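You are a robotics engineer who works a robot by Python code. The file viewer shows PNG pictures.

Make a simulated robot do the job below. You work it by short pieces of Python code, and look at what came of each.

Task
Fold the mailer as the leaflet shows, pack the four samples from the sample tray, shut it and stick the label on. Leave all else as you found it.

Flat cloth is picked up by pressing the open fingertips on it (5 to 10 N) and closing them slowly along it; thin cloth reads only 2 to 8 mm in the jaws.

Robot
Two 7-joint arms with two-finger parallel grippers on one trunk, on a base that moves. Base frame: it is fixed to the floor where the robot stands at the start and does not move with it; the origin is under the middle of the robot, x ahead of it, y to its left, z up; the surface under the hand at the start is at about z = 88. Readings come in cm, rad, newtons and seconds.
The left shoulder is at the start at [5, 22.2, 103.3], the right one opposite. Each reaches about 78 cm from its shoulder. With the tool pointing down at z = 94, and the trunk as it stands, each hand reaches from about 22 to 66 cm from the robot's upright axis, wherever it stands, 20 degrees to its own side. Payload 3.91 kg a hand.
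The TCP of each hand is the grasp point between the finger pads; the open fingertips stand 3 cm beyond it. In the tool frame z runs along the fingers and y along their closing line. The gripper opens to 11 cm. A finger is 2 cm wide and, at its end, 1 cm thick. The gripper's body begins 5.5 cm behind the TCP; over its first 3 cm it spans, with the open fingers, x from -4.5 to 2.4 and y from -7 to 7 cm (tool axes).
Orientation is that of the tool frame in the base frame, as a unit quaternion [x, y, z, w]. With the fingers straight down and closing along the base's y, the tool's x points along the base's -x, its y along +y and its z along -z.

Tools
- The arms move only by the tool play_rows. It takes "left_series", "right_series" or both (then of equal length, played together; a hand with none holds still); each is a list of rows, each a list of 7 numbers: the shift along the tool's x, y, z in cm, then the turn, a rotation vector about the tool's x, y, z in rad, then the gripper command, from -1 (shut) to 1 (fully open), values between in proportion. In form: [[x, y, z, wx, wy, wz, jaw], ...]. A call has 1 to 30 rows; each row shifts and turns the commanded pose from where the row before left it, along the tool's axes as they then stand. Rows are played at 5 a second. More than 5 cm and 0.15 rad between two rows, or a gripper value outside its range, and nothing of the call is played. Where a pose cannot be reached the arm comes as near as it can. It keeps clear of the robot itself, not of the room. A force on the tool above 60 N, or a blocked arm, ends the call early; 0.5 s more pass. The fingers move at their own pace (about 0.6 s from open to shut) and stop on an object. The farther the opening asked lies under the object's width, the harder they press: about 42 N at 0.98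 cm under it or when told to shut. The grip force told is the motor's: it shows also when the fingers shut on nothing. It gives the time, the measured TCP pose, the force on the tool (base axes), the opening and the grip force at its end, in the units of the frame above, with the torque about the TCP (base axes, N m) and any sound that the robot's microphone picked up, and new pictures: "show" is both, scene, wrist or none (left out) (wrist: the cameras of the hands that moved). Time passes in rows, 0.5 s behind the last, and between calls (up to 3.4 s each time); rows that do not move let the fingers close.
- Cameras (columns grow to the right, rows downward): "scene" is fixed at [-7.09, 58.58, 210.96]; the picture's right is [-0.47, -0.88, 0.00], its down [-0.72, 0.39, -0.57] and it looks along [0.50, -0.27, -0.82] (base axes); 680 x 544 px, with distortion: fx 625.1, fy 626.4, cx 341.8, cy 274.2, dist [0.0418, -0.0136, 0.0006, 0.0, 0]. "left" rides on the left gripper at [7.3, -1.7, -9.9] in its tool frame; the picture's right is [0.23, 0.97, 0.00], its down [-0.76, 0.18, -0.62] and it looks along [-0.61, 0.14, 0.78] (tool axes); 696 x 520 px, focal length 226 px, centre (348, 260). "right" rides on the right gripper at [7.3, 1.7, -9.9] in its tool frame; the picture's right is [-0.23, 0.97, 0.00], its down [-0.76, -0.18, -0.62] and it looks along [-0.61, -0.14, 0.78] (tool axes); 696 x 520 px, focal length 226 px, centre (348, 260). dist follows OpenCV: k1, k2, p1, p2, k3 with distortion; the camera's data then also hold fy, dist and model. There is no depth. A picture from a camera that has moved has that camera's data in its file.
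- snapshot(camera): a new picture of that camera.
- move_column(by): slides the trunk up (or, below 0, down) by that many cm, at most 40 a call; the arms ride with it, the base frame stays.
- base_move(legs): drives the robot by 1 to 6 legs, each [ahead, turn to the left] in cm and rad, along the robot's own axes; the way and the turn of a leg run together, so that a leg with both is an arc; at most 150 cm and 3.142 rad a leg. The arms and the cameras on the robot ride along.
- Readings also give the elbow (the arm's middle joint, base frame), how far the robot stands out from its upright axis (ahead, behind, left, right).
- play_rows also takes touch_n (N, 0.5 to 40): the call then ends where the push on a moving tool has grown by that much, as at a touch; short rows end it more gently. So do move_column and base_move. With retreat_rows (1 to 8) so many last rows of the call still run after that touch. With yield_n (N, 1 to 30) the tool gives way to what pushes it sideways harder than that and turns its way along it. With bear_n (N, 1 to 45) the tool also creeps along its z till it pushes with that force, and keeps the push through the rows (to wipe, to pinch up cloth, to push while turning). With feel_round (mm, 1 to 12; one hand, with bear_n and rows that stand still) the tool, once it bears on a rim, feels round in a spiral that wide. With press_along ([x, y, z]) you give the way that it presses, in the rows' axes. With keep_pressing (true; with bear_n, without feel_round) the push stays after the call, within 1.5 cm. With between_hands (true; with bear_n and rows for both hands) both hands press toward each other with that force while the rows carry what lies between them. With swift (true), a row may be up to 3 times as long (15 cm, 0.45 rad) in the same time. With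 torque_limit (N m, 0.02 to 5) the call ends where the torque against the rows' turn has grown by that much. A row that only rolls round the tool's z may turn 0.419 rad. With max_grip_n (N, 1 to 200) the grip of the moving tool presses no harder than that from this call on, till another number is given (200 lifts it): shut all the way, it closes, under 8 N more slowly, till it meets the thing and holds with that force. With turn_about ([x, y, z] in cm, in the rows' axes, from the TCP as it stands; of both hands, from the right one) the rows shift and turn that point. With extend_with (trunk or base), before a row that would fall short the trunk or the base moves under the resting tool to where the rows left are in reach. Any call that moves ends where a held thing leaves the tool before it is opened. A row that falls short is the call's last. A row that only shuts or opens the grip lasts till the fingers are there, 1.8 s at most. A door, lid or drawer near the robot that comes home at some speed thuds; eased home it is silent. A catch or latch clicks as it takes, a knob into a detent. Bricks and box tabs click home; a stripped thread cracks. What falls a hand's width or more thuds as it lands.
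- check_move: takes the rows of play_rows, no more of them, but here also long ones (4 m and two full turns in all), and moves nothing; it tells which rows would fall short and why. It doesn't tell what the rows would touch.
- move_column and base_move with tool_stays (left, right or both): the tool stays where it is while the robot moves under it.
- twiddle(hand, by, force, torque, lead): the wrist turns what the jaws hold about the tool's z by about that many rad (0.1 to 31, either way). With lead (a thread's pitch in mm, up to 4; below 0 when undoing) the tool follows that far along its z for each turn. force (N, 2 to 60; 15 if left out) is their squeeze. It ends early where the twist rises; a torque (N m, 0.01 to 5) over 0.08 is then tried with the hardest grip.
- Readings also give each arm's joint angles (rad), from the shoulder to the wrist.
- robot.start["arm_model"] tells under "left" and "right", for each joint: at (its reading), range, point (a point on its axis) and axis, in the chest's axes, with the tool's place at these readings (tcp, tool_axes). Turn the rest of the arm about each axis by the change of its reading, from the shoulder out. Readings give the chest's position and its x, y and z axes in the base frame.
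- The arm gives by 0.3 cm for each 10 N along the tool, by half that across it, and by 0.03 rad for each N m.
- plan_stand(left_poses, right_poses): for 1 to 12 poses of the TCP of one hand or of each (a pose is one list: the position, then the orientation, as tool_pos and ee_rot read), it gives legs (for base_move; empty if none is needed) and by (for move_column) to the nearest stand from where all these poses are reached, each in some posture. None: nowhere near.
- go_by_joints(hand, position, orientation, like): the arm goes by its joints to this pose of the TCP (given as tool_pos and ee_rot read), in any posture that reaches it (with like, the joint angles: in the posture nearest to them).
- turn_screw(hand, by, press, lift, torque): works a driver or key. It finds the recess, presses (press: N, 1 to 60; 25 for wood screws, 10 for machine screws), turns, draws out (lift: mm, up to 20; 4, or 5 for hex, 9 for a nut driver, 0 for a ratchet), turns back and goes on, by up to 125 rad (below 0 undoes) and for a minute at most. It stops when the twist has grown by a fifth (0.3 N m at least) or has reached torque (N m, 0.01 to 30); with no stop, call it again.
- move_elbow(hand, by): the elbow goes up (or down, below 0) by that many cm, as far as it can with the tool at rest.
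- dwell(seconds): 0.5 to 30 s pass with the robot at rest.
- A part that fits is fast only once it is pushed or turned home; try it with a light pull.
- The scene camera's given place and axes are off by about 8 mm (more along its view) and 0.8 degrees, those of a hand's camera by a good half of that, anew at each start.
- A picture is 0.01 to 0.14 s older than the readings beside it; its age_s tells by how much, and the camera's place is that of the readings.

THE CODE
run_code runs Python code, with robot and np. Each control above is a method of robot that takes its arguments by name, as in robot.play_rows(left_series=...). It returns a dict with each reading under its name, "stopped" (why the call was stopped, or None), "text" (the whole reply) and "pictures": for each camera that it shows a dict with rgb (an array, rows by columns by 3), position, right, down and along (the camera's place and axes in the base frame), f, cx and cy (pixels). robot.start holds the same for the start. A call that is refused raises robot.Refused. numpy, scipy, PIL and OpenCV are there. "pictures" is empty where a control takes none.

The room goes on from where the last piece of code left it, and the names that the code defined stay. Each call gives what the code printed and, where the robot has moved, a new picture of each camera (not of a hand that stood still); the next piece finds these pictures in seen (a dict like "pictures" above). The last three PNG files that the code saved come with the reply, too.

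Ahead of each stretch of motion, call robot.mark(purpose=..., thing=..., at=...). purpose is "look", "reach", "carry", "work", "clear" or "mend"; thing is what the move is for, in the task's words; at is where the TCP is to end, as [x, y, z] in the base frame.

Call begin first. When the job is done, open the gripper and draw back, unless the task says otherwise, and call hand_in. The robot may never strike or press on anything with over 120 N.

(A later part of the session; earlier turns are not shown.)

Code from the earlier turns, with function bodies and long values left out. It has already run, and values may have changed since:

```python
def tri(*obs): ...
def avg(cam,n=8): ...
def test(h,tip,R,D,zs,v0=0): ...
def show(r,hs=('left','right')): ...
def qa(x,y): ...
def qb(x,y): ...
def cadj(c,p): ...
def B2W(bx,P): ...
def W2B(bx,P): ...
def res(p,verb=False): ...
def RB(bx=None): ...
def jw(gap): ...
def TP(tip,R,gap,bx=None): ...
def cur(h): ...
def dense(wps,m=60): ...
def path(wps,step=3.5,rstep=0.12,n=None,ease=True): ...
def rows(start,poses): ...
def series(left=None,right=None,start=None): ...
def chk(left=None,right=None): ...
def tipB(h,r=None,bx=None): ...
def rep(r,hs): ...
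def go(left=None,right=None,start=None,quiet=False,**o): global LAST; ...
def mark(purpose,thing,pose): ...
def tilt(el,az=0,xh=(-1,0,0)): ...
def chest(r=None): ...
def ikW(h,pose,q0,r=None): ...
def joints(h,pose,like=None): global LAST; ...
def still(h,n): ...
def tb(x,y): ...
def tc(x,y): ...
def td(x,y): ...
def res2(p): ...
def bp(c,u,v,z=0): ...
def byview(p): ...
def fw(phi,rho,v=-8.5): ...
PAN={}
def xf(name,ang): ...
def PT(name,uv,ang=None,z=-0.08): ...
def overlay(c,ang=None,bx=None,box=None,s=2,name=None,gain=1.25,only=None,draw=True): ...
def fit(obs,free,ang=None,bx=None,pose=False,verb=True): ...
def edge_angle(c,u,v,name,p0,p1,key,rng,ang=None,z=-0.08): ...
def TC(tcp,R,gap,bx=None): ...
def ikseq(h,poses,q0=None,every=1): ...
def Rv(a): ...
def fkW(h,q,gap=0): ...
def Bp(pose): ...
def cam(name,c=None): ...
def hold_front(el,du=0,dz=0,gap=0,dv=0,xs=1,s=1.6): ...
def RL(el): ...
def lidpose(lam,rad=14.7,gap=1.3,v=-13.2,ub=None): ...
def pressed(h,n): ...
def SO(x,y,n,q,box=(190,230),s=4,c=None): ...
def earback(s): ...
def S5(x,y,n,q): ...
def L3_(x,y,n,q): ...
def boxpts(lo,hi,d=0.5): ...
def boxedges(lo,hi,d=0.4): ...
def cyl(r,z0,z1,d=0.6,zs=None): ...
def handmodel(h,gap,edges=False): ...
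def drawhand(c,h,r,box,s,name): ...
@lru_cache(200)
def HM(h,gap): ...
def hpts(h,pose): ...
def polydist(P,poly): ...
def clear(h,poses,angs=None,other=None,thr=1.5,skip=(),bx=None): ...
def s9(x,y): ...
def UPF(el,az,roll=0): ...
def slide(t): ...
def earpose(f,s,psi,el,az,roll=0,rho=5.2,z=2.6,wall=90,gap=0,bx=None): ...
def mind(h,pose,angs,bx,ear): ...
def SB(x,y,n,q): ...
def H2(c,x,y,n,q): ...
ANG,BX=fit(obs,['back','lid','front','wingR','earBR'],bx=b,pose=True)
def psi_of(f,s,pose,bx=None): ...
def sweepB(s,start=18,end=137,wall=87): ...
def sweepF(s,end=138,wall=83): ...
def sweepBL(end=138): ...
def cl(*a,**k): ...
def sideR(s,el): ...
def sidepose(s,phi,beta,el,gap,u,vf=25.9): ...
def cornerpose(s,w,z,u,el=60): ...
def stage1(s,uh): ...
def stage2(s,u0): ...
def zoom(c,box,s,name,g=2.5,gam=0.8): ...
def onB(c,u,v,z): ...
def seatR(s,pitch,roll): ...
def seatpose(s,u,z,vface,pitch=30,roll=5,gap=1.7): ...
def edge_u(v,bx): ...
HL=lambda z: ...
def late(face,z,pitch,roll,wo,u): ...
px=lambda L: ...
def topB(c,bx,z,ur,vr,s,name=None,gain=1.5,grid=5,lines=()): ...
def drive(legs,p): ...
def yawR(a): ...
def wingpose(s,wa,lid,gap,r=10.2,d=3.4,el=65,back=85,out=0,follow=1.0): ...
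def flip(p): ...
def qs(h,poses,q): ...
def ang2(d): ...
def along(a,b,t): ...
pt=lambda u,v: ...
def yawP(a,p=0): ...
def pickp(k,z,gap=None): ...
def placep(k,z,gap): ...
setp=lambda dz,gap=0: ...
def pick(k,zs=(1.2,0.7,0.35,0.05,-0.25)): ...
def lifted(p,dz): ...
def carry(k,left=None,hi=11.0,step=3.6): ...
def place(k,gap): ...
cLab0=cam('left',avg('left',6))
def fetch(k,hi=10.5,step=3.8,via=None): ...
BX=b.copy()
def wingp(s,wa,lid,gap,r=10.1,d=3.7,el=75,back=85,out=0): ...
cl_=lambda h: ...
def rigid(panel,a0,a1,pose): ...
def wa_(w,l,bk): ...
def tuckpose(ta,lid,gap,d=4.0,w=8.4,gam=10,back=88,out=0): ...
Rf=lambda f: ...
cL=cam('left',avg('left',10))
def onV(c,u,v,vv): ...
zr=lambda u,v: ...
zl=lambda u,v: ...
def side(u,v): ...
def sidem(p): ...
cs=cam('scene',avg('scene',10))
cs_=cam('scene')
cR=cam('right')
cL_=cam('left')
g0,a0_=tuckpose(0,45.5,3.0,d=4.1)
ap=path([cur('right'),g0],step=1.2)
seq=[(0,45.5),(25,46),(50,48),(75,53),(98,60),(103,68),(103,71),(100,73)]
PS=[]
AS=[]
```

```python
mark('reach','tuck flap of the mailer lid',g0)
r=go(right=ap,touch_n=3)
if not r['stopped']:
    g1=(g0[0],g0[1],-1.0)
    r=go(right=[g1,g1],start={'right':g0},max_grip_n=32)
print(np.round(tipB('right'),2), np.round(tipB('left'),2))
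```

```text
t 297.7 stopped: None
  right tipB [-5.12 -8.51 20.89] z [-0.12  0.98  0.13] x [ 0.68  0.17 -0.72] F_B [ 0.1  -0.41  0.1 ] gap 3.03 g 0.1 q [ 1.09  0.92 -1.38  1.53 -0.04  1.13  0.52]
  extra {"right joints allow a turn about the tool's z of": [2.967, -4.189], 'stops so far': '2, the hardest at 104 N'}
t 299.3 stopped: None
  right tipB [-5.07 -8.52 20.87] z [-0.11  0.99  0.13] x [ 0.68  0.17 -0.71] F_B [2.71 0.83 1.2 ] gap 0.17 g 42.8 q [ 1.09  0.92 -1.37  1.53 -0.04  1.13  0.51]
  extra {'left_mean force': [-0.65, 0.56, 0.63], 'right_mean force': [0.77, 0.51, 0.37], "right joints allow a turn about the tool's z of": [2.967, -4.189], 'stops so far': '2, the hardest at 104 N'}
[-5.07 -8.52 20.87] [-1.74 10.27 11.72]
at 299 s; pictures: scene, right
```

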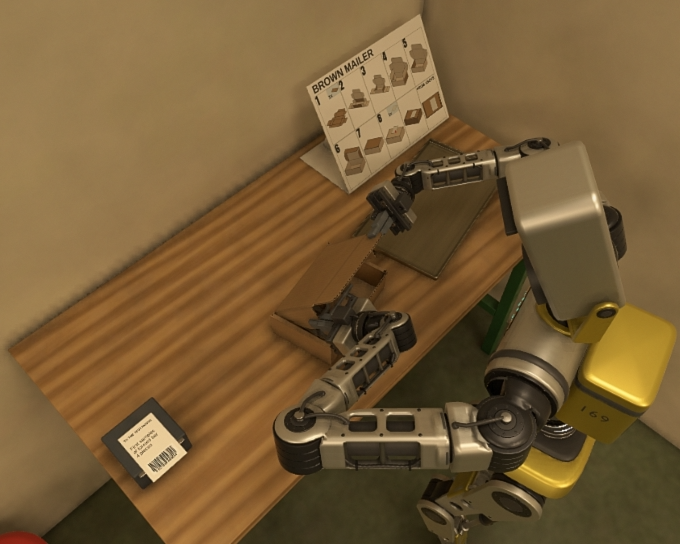

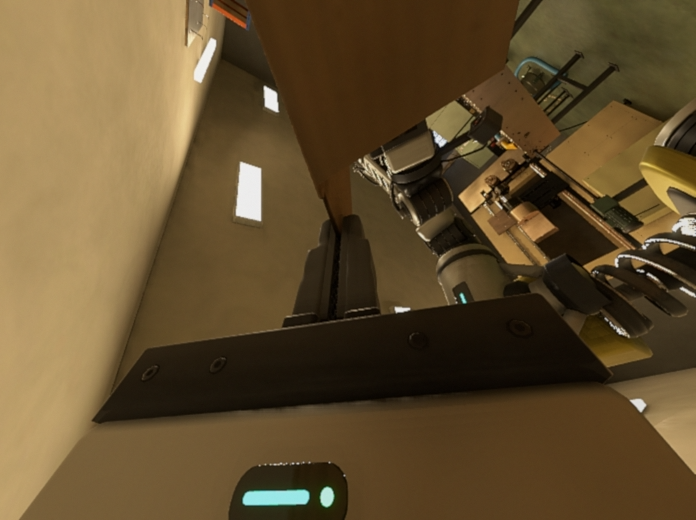

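```python
A0=dict(ANG); R0_=cur('right')
def tk(ta,li): 
    a=dict(A0,tuck=ta,lid=li); return rigid('tuck',A0,a,R0_),a
Lc=cur('left')
Lo=(Lc[0],Lc[1],jw(1.6))
L1=(Lc[0]-5.0*Lc[1][:,2],Lc[1],jw(1.6))
L2=TP((-12.0,9.5,17.0),yawP(0,45),1.6)
L3=TP((-11.0,6.0,19.0),yawP(0,28),1.6)
L4=TP((-4.6,3.0,15.4),yawP(0,15),1.6)
n_pre=5; n_f=22
lp=[Lo]+path([Lo,L1,L2,L3,L4],step=1.6,rstep=0.07,n=n_pre+n_f-1)
key=np.array([(0,45.5),(25,46),(50,48),(75,53),(92,58.5),(100,63),(100.5,64.5)])
s_=np.r_[0,np.cumsum(np.hypot(np.diff(key[:,0]),2*np.diff(key[:,1])))]
w=np.ones(n_f); w[0]=w[-1]=0.4; w[1]=w[-2]=0.8; t=np.cumsum(w)/w.sum()*s_[-1]
TA=np.interp(t,s_,key[:,0]); LI=np.interp(t,s_,key[:,1])
rp=[R0_]*n_pre+[tk(a,b)[0] for a,b in zip(TA,LI)]
AS=[dict(A0)]*n_pre+[tk(a,b)[1] for a,b in zip(TA,LI)]
print(len(lp),len(rp))
chk(left=lp,right=rp)
clear('left',lp[4:],angs=AS[4:],other=rp[4:],thr=2.5)
clear('right',rp,angs=AS,other=lp,thr=2.5)
print('edge',np.round(PT('tuck',(36.5,0),AS[-1]),2))
for i in range(0,27,2): print(i,np.round(W2B(BX,lp[i][0]+3*lp[i][1][:,2]),1),round(AS[i]['tuck']),round(AS[i]['lid'],1),np.round(PT('tuck',(36.5,0),AS[i]),1))
```

```text
27 27
27 rows: left hand would fall short: row 10, 11 (row 10: joint 4 at its end (1 is at the shoulder); short by 0.7 cm and 0.017 rad; another posture of the arm reaches the last pose; with extend_with the robot looks for a place from which the rows are in reach)
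left clearance (cm,row): {'finger-wingL': (1.0, 0), 'finger-tuck': (1.0, 22), 'finger-lid': (1.0, 22)}
right clearance (cm,row): {'finger-wingR': (0.0, 25), 'finger-tuck': (-0.0, 26), 'finger-outR': (2.0, 26), 'finger-stripR': (2.0, 26), 'finger-innR': (2.0, 26), 'finger-lid': (2.1, 25), 'finger-earFR': (2.3, 26), 'finger-front': (2.4, 26)}
edge [-7.1   0.    7.89]
0 [-1.7 10.3 11.7] 0 45.5 [-6.7  0.  22.8]
2 [-2.9 10.3 12.5] 0 45.5 [-6.7  0.  22.8]
4 [-4.8 10.2 13.6] 0 45.5 [-6.7  0.  22.8]
6 [-6.7 10.1 14.7] 7 45.6 [-7.3  0.  22.2]
8 [-8.8 10.1 15.5] 18 45.9 [-8.   0.  21.1]
10 [-10.9   9.9  16.3] 29 46.3 [-8.6  0.  19.8]
12 [-12.2   9.3  17.2] 40 47.2 [-9.   0.  18.3]
14 [-12.2   8.1  18.1] 50 48.1 [-9.2  0.  16.8]
16 [-11.7   6.8  18.8] 61 50.1 [-9.2  0.  15.1]
18 [-10.7   5.8  18.9] 71 52.2 [-9.   0.  13.4]
20 [-9.   4.8 18.3] 81 54.8 [-8.6  0.  11.8]
22 [-7.3  4.  17.3] 90 57.8 [-8.   0.  10.2]
24 [-5.6  3.3 16.2] 98 61.7 [-7.4  0.   8.8]
26 [-4.6  3.  15.4] 100 64.5 [-7.1  0.   7.9]
at 299 s; pictures: scene
```

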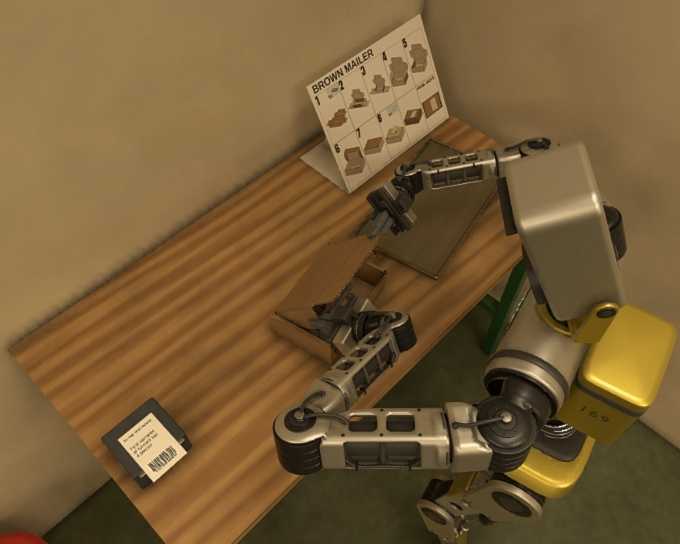

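```python
L1=(Lc[0]-4.6*Lc[1][:,2],Lc[1],jw(1.6))
L2=TP((-8.0,13.2,15.6),yawP(0,44),1.6)
L3=TP((-7.2,12.6,19.5),yawP(0,26),1.6)
L3b=TP((-5.6,7.0,18.8),yawP(0,18),1.6)
L4=TP((-4.4,3.0,15.6),yawP(0,15),1.6)
lp=[Lo]+path([Lo,L1,L2,L3,L3b,L4],step=1.4,rstep=0.09,n=n_pre+n_f-1)
chk(left=lp,right=rp)
clear('left',lp[4:],angs=AS[4:],other=rp[4:],thr=2.5)
for i in range(0,27,1):
    print(i,np.round(W2B(BX,lp[i][0]+3*lp[i][1][:,2]),1),round(AS[i]['tuck']),round(AS[i]['lid'],1),{k[0]+'-'+k[1]:v[0] for k,v in cl('left',[lp[i]],angs=[AS[i]],other=[rp[i]],thr=2).items()})
```

```text
27 rows: every row is in reach
left clearance (cm,row): {'finger-wingL': (0.8, 0), 'finger-tuck': (1.1, 22), 'finger-lid': (1.1, 22)}
0 [-1.7 10.3 11.7] 0 45.5 {'finger-wingL': 0.2, 'body-tuck': 1.4}
1 [-2.1 10.2 11.9] 0 45.5 {'finger-wingL': 0.1, 'body-tuck': 1.6}
2 [-2.9 10.1 12.4] 0 45.5 {'finger-wingL': 0.0, 'body-tuck': 1.8}
3 [-3.8 10.  12.9] 0 45.5 {'finger-wingL': -0.1}
4 [-4.7  9.9 13.5] 0 45.5 {'finger-wingL': 0.8}
5 [-5.5 10.1 14.1] 2 45.5 {'finger-wingL': 1.8}
6 [-6.3 10.7 14.5] 7 45.6 {}
7 [-7.  11.5 14.7] 12 45.7 {}
8 [-7.5 12.4 15. ] 18 45.9 {}
9 [-7.9 13.1 15.4] 23 46.0 {}
10 [-8.  13.2 16. ] 29 46.3 {'finger-tuck': 1.8}
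11 [-8.  13.2 16.9] 34 46.7 {'finger-tuck': 1.4}
12 [-7.8 13.1 17.8] 40 47.2 {'finger-tuck': 1.2}
13 [-7.6 13.  18.7] 45 47.6 {'finger-tuck': 1.4}
14 [-7.4 12.8 19.4] 50 48.1 {}
15 [-7.  12.2 19.5] 56 49.1 {}
16 [-6.6 11.2 19.4] 61 50.1 {}
17 [-6.4 10.2 19.3] 66 51.2 {}
18 [-6.1  9.2 19.1] 71 52.2 {}
19 [-5.9  8.2 19. ] 76 53.3 {}
20 [-5.6  7.2 18.8] 81 54.8 {}
21 [-5.4  6.2 18.5] 85 56.3 {}
22 [-5.1  5.4 18. ] 90 57.8 {}
23 [-4.9  4.6 17.3] 94 59.6 {}
24 [-4.6  3.8 16.6] 98 61.7 {'finger-lid': 1.6, 'finger-tuck': 1.6}
25 [-4.5  3.3 15.9] 100 63.4 {'finger-lid': 1.2, 'finger-tuck': 1.2}
26 [-4.4  3.  15.6] 100 64.5 {'finger-lid': 1.1, 'finger-tuck': 1.1}
at 299 s; pictures: scene
```

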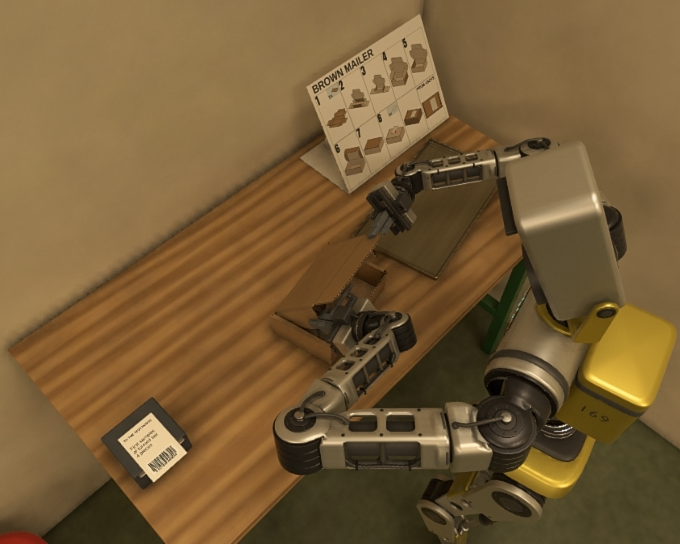

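```python
L2=TP((-8.1,13.6,15.7),yawP(0,44),1.6)
L3=TP((-7.2,12.9,19.5),yawP(0,26),1.6)
L4=TP((-4.4,3.0,16.0),yawP(0,15),1.6)
lp=[Lo]+path([Lo,L1,L2,L3,L3b,L4],step=1.4,rstep=0.09,n=n_pre+n_f-1)
res=robot.check_move(**series(lp,rp)); print(res['text'][:200])
if 'every row' in res['text']:
    mark('work','tuck flap of the mailer lid',rp[-1])
    r=go(left=lp,right=rp)
    ANG.update(AS[-1])
    cs_=cam('scene'); cR=cam('right'); cL_=cam('left')
    overlay(cs_,box=(230,210,430,410),s=5,name='a.png',only=['lid','tuck','wing','front','back'])
    overlay(cR,s=2,name='b.png',only=['lid','tuck','wing','front','back'])
    overlay(cL_,s=2,name='c.png',only=['lid','tuck','wing','front','back'])
```

```text
every row is in reach
t 305.9 stopped: None
  left tipB [-4.14  2.96 15.78] z [ 0.26  0.   -0.96] x [-0.96 -0.01 -0.26] F_B [-0.62  0.14 -0.4 ] gap 1.62 g 0.1 q [ 1.66  0.37 -1.54  1.81  1.4  -1.58  1.45]
  right tipB [-6.46 -8.53 10.36] z [-0.07  0.98 -0.17] x [0.3  0.18 0.94] F_B [ 0.24 -0.96  0.  ] gap 0.17 g 41.8 q [ 0.78  0.89 -1.08  1.55 -0.57  1.05 -1.36]
  extra {"left joints allow a turn about the tool's z of": [4.363, -1.571], "right joints allow a turn about the tool's z of": [5.061, -1.92], 'stops so far': '2, the hardest at 104 N'}
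at 306 s; pictures: scene, right, left, a.png, b.png, c.png
```

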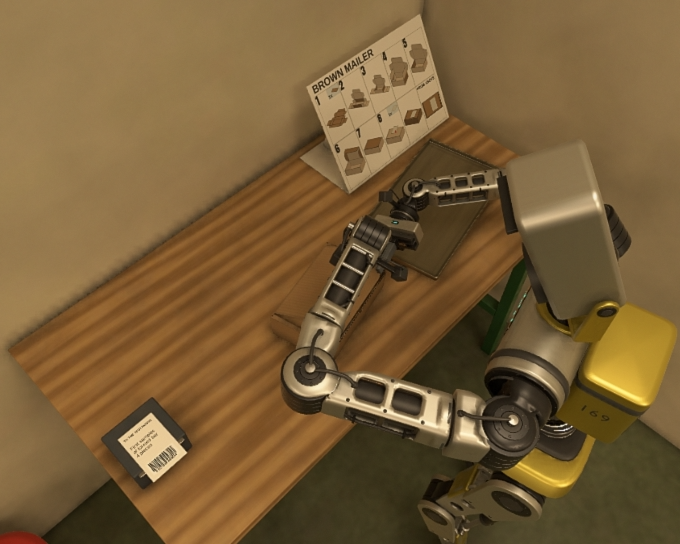

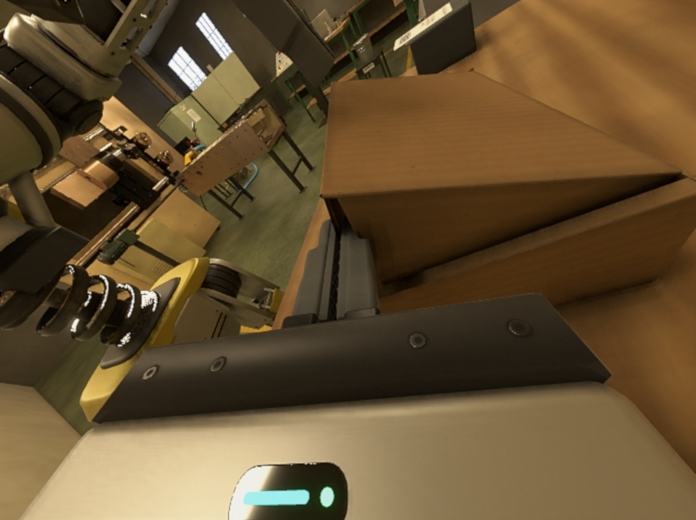

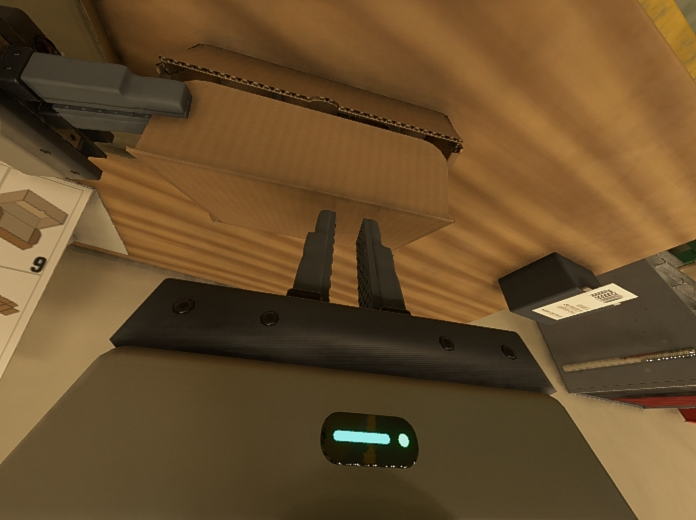

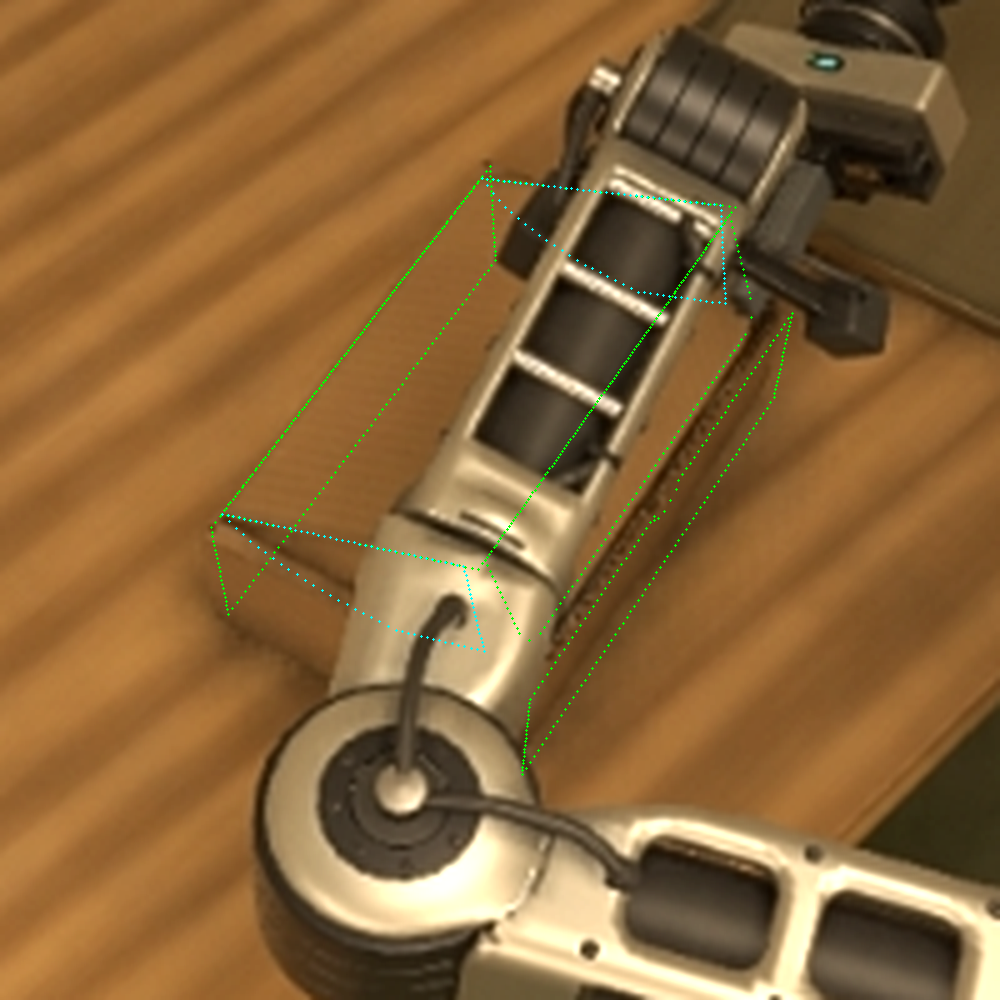

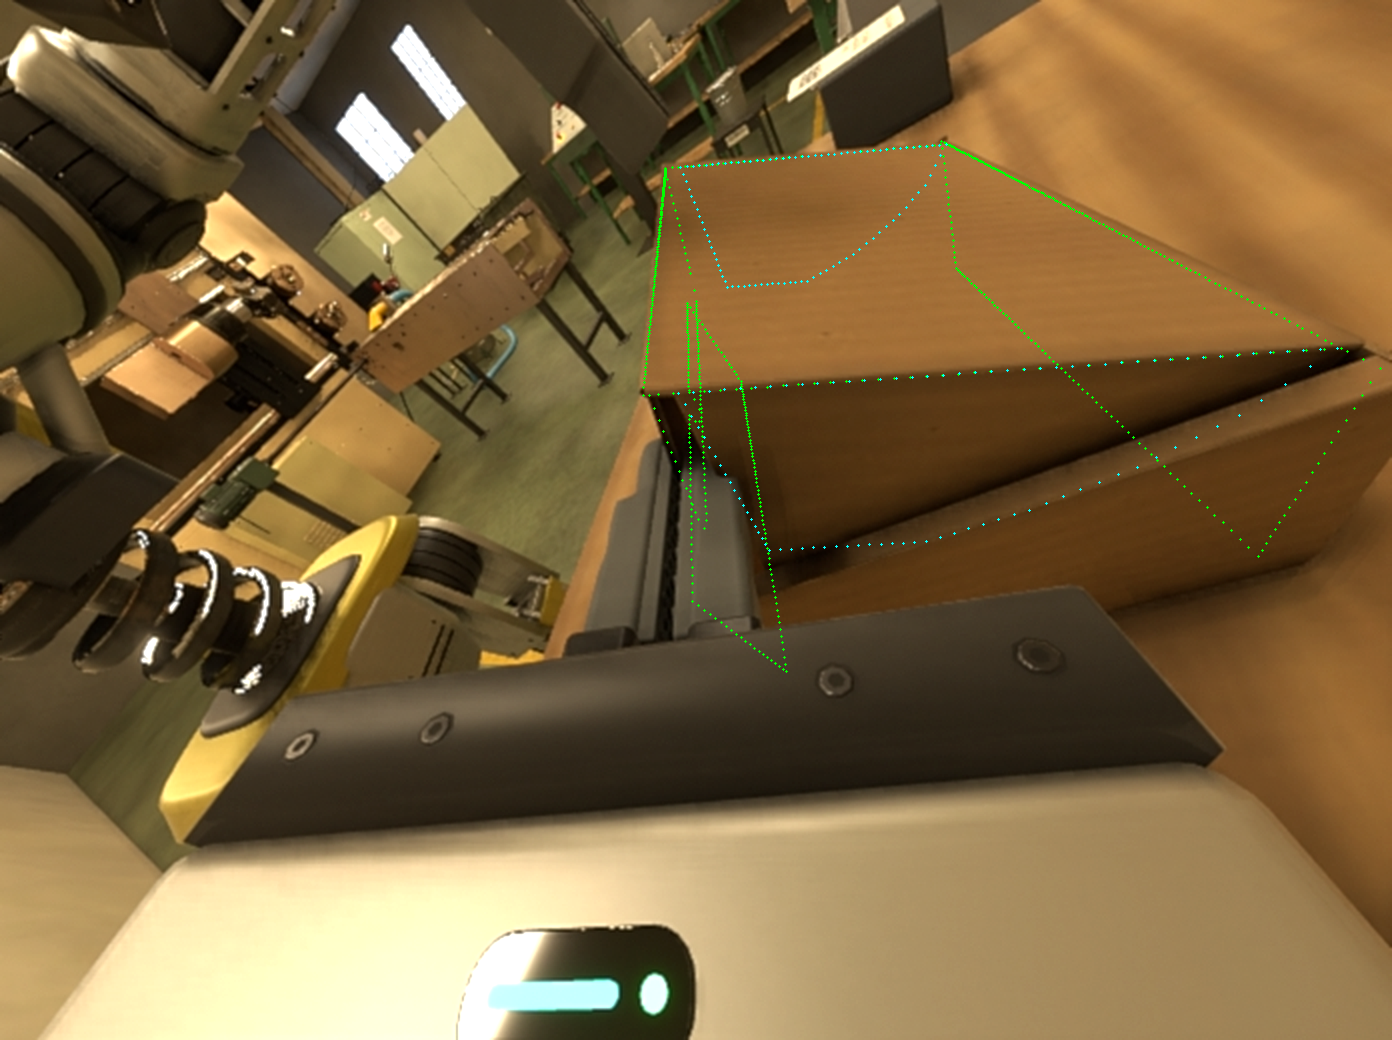

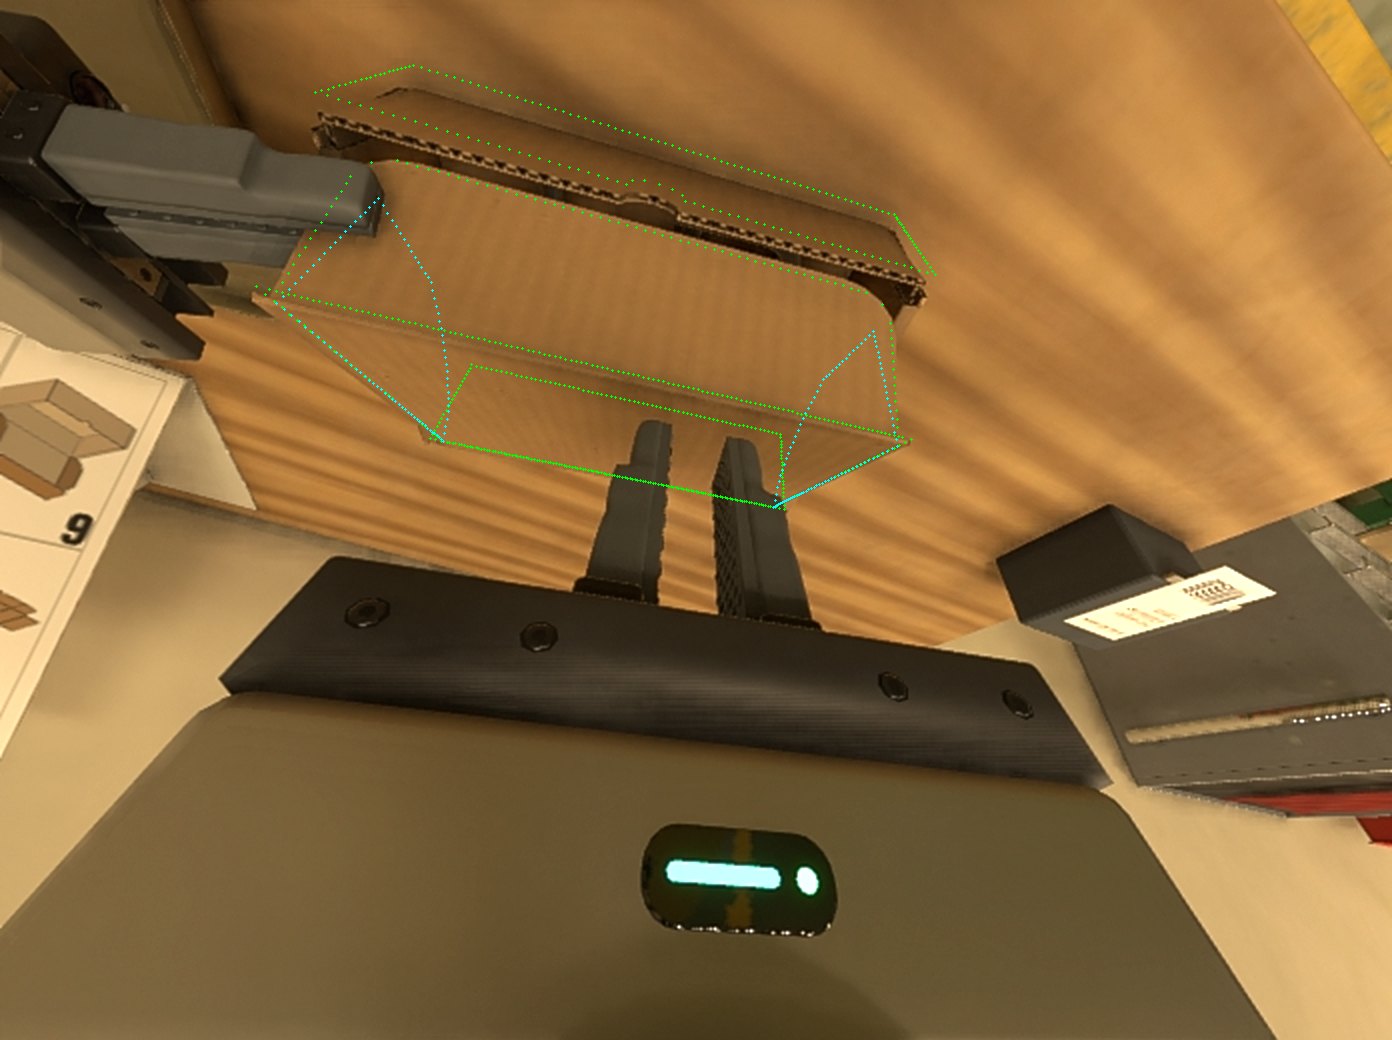

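```python
cL4=cam('left',avg('left',4)); cs4=cam('scene',avg('scene',4)); cR4=cam('right',avg('right',4))
zoom(cL4,(120,30,320,170),7,'a.png',g=1.8,gam=0.8)
zoom(cL4,(290,80,490,260),7,'b.png',g=1.8,gam=0.8)
zoom(cs4,(260,230,410,380),8,'c.png',g=1.8,gam=0.8)
print(np.round(W2B(BX,cL4['position']),2))
```

```text
[-14.78   1.26  26.85]
at 306 s; pictures: a.png, b.png, c.png
```

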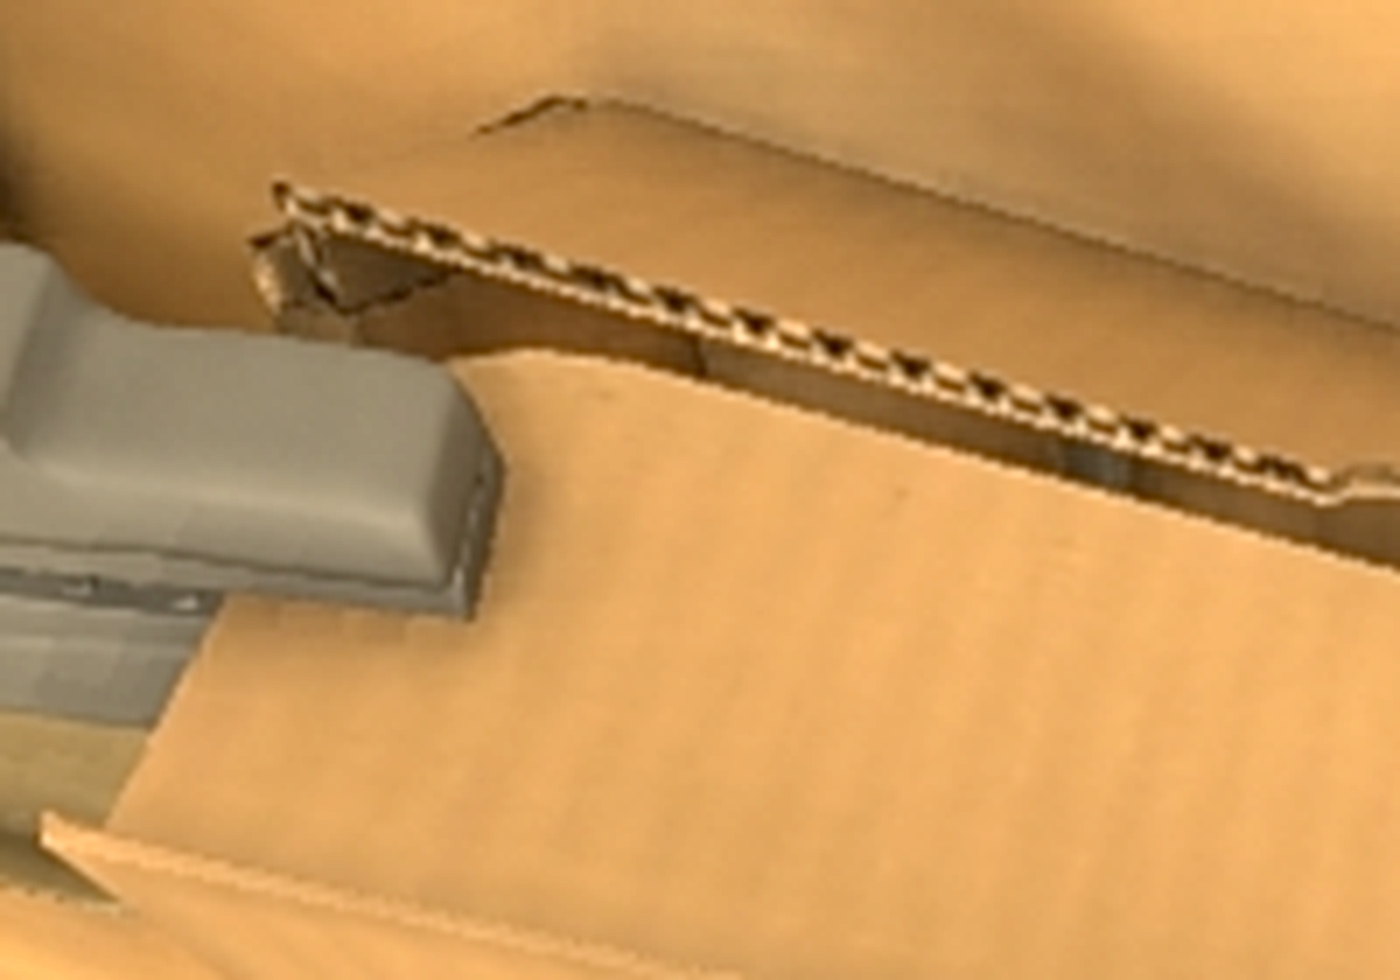

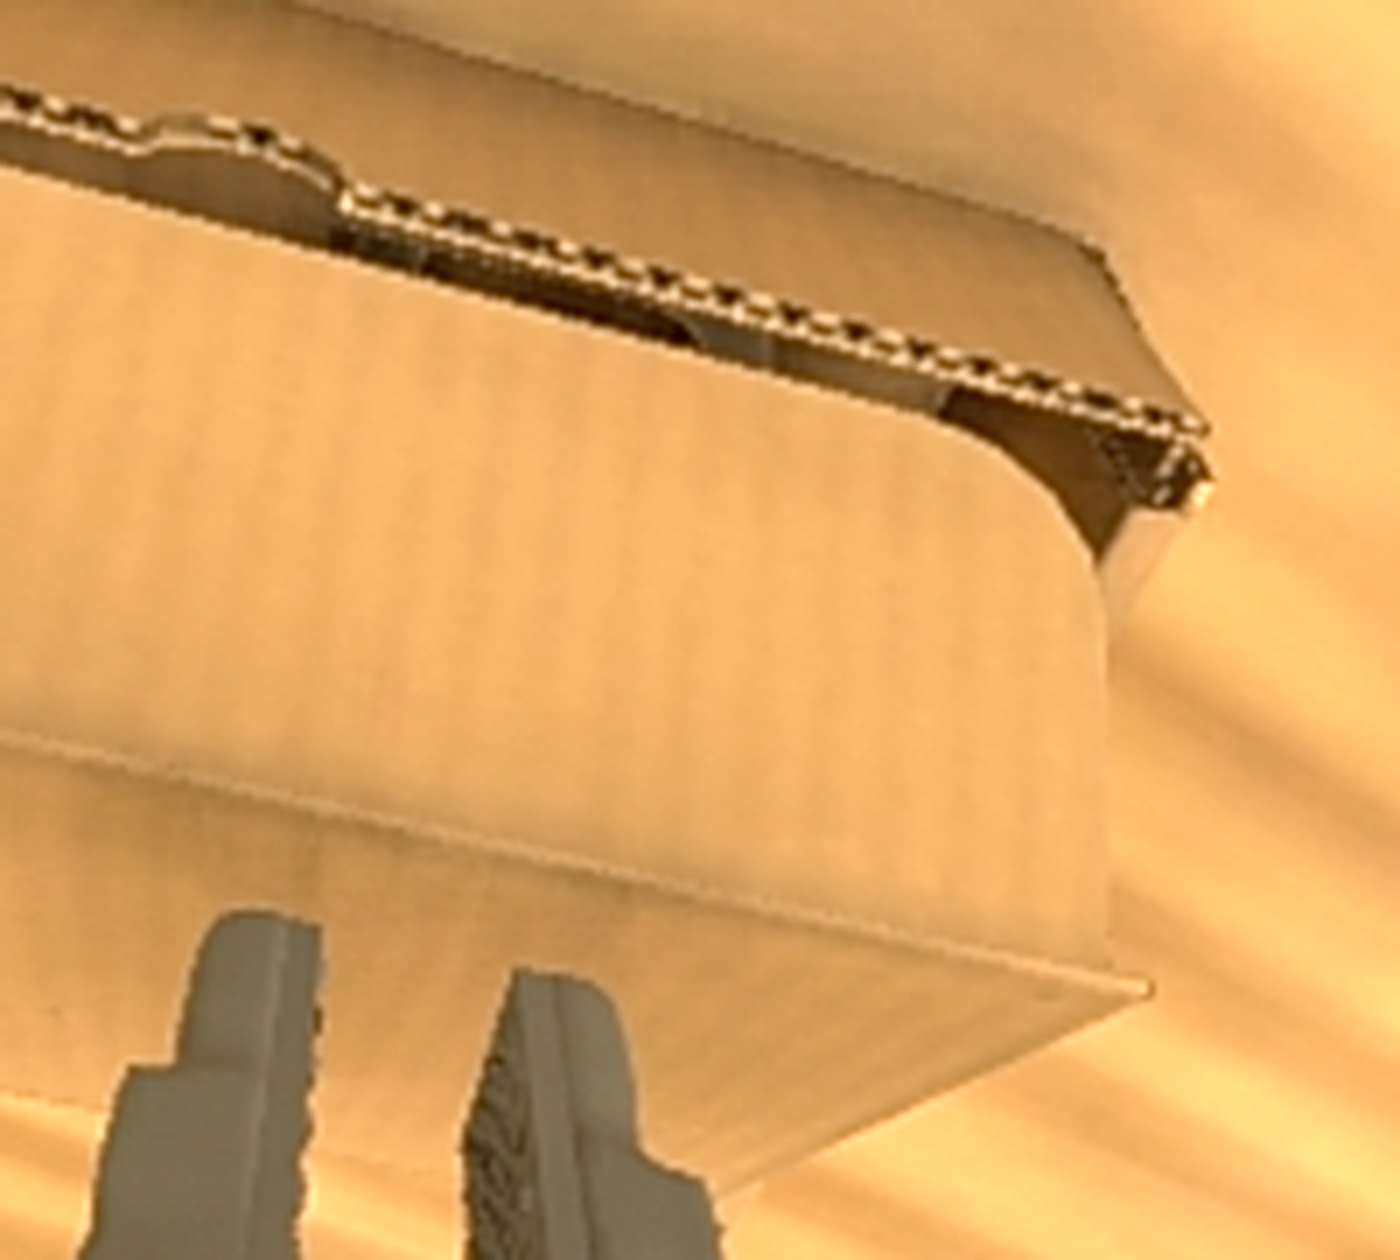

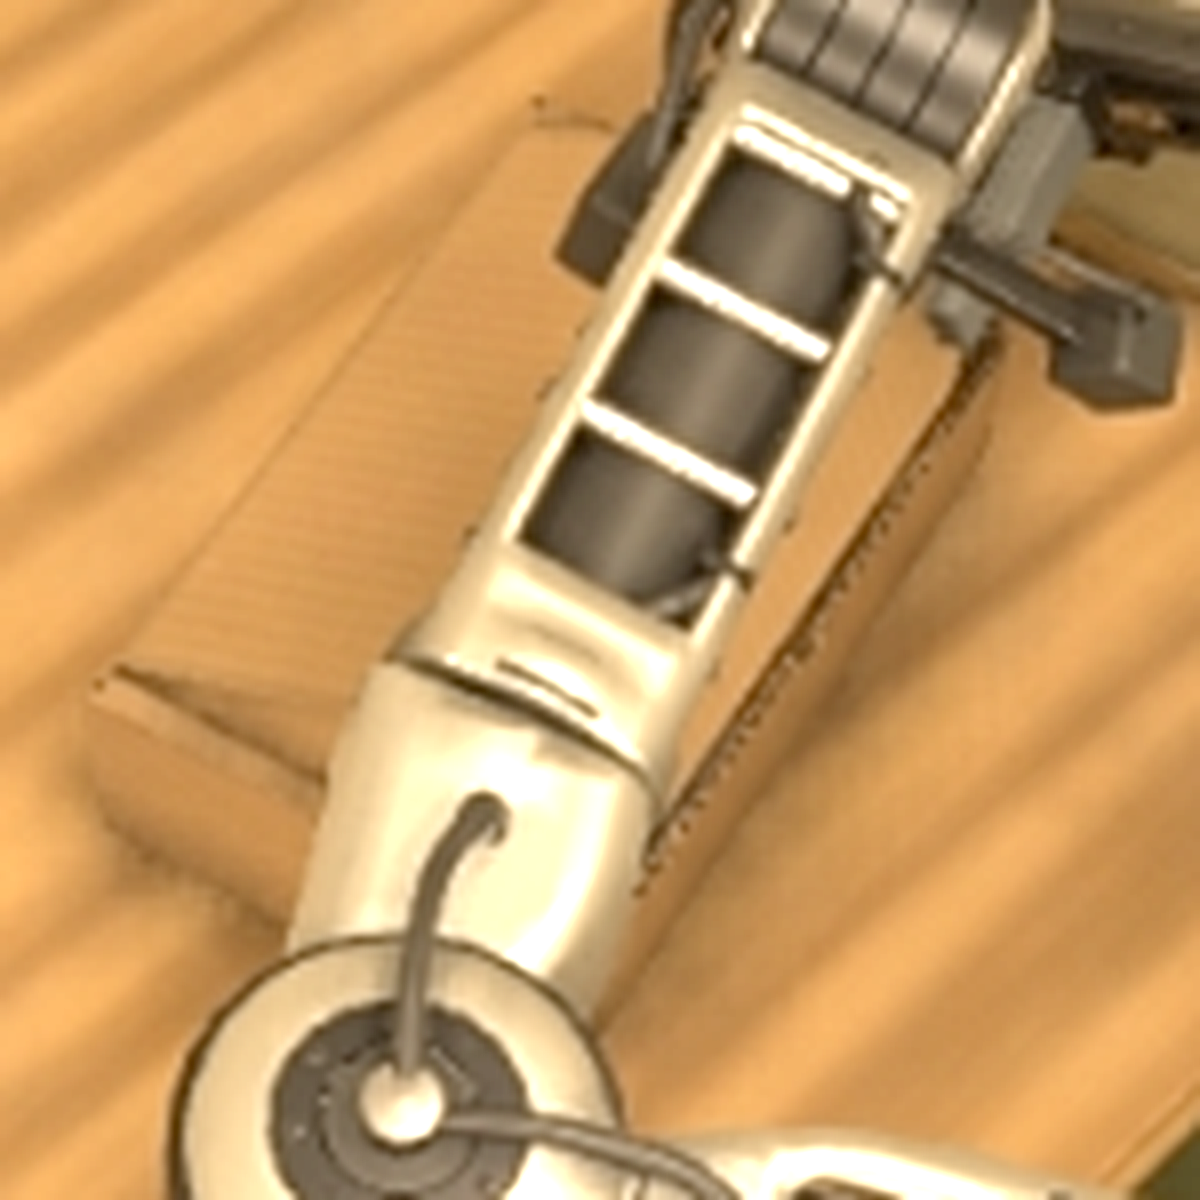

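```python
def A(x,y): return (120+x/7-0.5,30+y/7-0.5)
def Bq(x,y): return (290+x/7-0.5,80+y/7-0.5)
print('wall inner top')
for p in [A(480,272),A(800,360),A(1100,445),A(1320,502),Bq(350,215),Bq(700,315),Bq(950,385),Bq(1180,440)]: print(np.round(onB(cL4,*p,7.35),2))
print('tuck edge (z 7.95)')
for p in [A(620,358),A(900,438),A(1300,542),Bq(340,250),Bq(700,348),Bq(930,418)]: print(np.round(onB(cL4,*p,7.95),2))
print('wall outer bottom')
for p in [A(560,97),A(1000,212),A(1390,325),Bq(700,110),Bq(1100,252)]: print(np.round(onB(cL4,*p,-0.4),2))
print('corners top', np.round(onB(cL4,*A(275,185),7.35),2), np.round(onB(cL4,*Bq(1208,428),7.35),2))
def Cq(x,y): return (260+x/8-0.5,230+y/8-0.5)
print('scene back corners',np.round(onB(cs4,*Cq(538,102),7.35),2),np.round(onB(cs4,*Cq(98,683),7.35),2))
print('scene front wall top',[np.round(onB(cs4,*Cq(*p),7.35),2) for p in[(985,375),(880,520),(760,710),(655,862)]])
print('scene front wall bottom',[np.round(onB(cs4,*Cq(*p),-0.4),2) for p in[(985,445),(800,730),(620,985)]])
print('lid corners', np.round(W2B(BX,tri([(cL4,*A(45,820)),(cR4,643/2,392/2)])[0] if False else np.zeros(3)),2))
```

```text
wall inner top
[-7.44 -9.84  7.35]
[-7.47 -6.77  7.35]
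[-7.48 -3.73  7.35]
[-7.54 -1.41  7.35]
[-7.54  1.    7.35]
[-7.55  5.06  7.35]
[-7.57  8.12  7.35]
[-7.68 11.    7.35]
tuck edge (z 7.95)
[-7.27 -8.32  7.95]
[-7.26 -5.61  7.95]
[-7.34 -1.51  7.95]
[-7.41  0.97  7.95]
[-7.45  5.07  7.95]
[-7.4   7.87  7.95]
wall outer bottom
[ -6.78 -12.59  -0.4 ]
[-6.98 -6.99 -0.4 ]
[-7.04 -1.71 -0.4 ]
[-7.25  5.56 -0.4 ]
[-7.02 12.06 -0.4 ]
corners top [ -7.68 -11.62   7.35] [-7.88 11.22  7.35]
scene back corners [  8.41 -11.63   7.35] [ 8.17 11.55  7.35]
scene front wall top [array([-7.57, -9.89,  7.35]), array([-7.42, -4.06,  7.35]), array([-7.65,  2.97,  7.35]), array([-7.61,  8.47,  7.35])]
scene front wall bottom [array([ -6.63, -12.63,  -0.4 ]), array([-6.82, -1.17, -0.4 ]), array([-6.62,  8.56, -0.4 ])]
lid corners [-63.07  10.05 -88.44]
at 306 s; pictures: none, as the robot has not moved
```

```python
zoom(cR4,(290,170,450,330),7,'a.png',g=3.5,gam=0.7)
print(np.round(W2B(BX,cR4['position']),2))
for ta in (98,100.5,102,103.5,105):
    p,a=tk(ta,66)
    print(ta,np.round(PT('tuck',(36.5,0),a),2),{k[0]+'-'+k[1]:v[0] for k,v in cl('right',[(p[0],p[1],jw(0.2))],angs=[a],thr=1).items()})
```

```text
[ -1.36 -19.57  18.5 ]
98 [-7.38  0.    7.57] {'finger-tuck': -0.0, 'finger-wingR': 0.1}
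100.5 [-7.11  0.    7.49] {'finger-tuck': -0.0, 'finger-wingR': 0.0}
102 [-6.95  0.    7.45] {'finger-tuck': -0.0, 'finger-wingR': -0.0}
103.5 [-6.78  0.    7.41] {'finger-tuck': -0.0, 'finger-wingR': -0.0}
105 [-6.62  0.    7.38] {'finger-tuck': -0.0, 'finger-wingR': -0.0}
@lru_cache(200)
at 306 s; pictures: a.png
```

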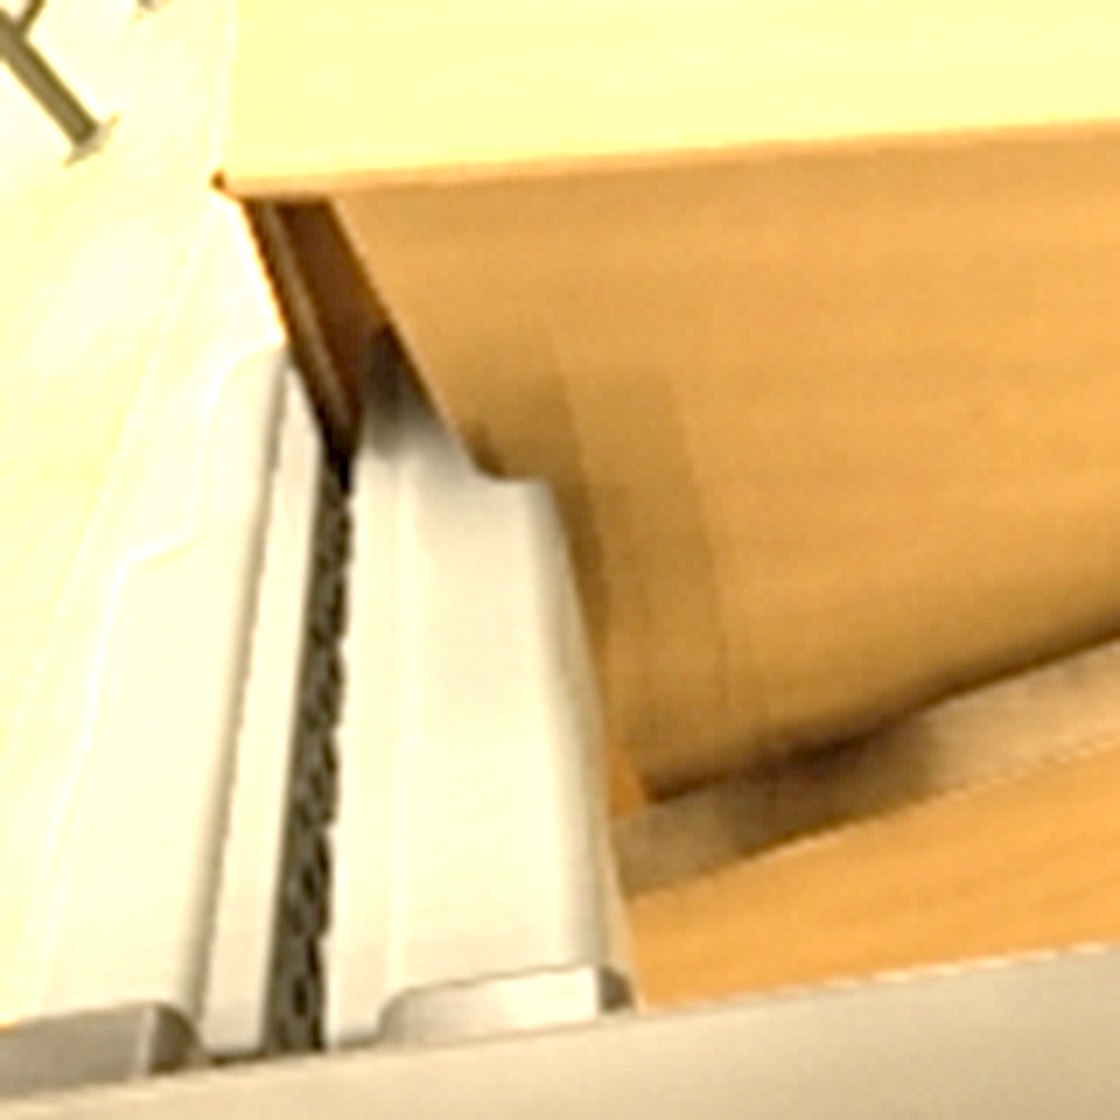

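```python
key=[(102,64.8),(103,65.5),(103,66.5),(103,67.5),(102.5,68.5),(101,69.5),(99,70.4),(97,71)]
rp=[tk(*k)[0] for k in key]; AS=[tk(*k)[1] for k in key]
def lidtip(li,r=12.8,h=0,v=0.5,hu=8.2):
    s=np.radians(180-88-li)
    return np.array([hu-r*np.cos(s),v,7.3+r*np.sin(s)+0.15+h])
L5=TP(lidtip(71,h=1.1),yawP(0,4),1.6)
lp=path([cur('left'),L5],n=len(rp))
chk(left=lp,right=rp); clear('left',lp,angs=AS,other=rp,thr=2); clear('right',rp,angs=AS,other=lp,thr=1)
mark('work','tuck flap of the mailer lid',rp[-1])
r=go(left=lp,right=rp,touch_n=3.5)
ANG.update(AS[-1])
cs_=cam('scene'); cR=cam('right'); cL_=cam('left')
zoom(cL_,(100,20,520,300),3,'a.png',g=1.6)
overlay(cR,box=(250,50,696,360),s=3,name='b.png',only=['lid','tuck','wing','front','back'],gain=1.8)
```

```text
8 rows: every row is in reach
left clearance (cm,row): {'finger-lid': (0.7, 6), 'finger-tuck': (0.9, 3)}
right clearance (cm,row): {'finger-wingR': (-0.0, 4), 'finger-tuck': (-0.0, 7), 'finger-outR': (0.5, 7), 'finger-stripR': (0.5, 7), 'finger-innR': (0.5, 7), 'finger-front': (0.7, 7), 'finger-earFR': (0.8, 7)}
t 308.1 stopped: None
  left tipB [-3.84  0.5  13.38] z [ 0.07 -0.   -1.  ] x [-1.    0.   -0.07] F_B [-0.34  0.21  0.1 ] gap 1.62 g 0.0 q [ 1.59  0.26 -1.53  1.57  1.52 -1.6   1.31]
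  right tipB [-6.51 -8.57  8.66] z [-0.05  0.99 -0.17] x [0.23 0.17 0.96] F_B [2.83 0.64 1.8 ] gap 0.17 g 41.6 q [ 0.73  0.88 -1.06  1.54 -0.58  1.03 -1.46]
  extra {"left joints allow a turn about the tool's z of": [4.189, -1.745], "right joints allow a turn about the tool's z of": [5.236, -1.745], 'stops so far': '2, the hardest at 104 N'}
at 308 s; pictures: scene, right, left, a.png, b.png
```

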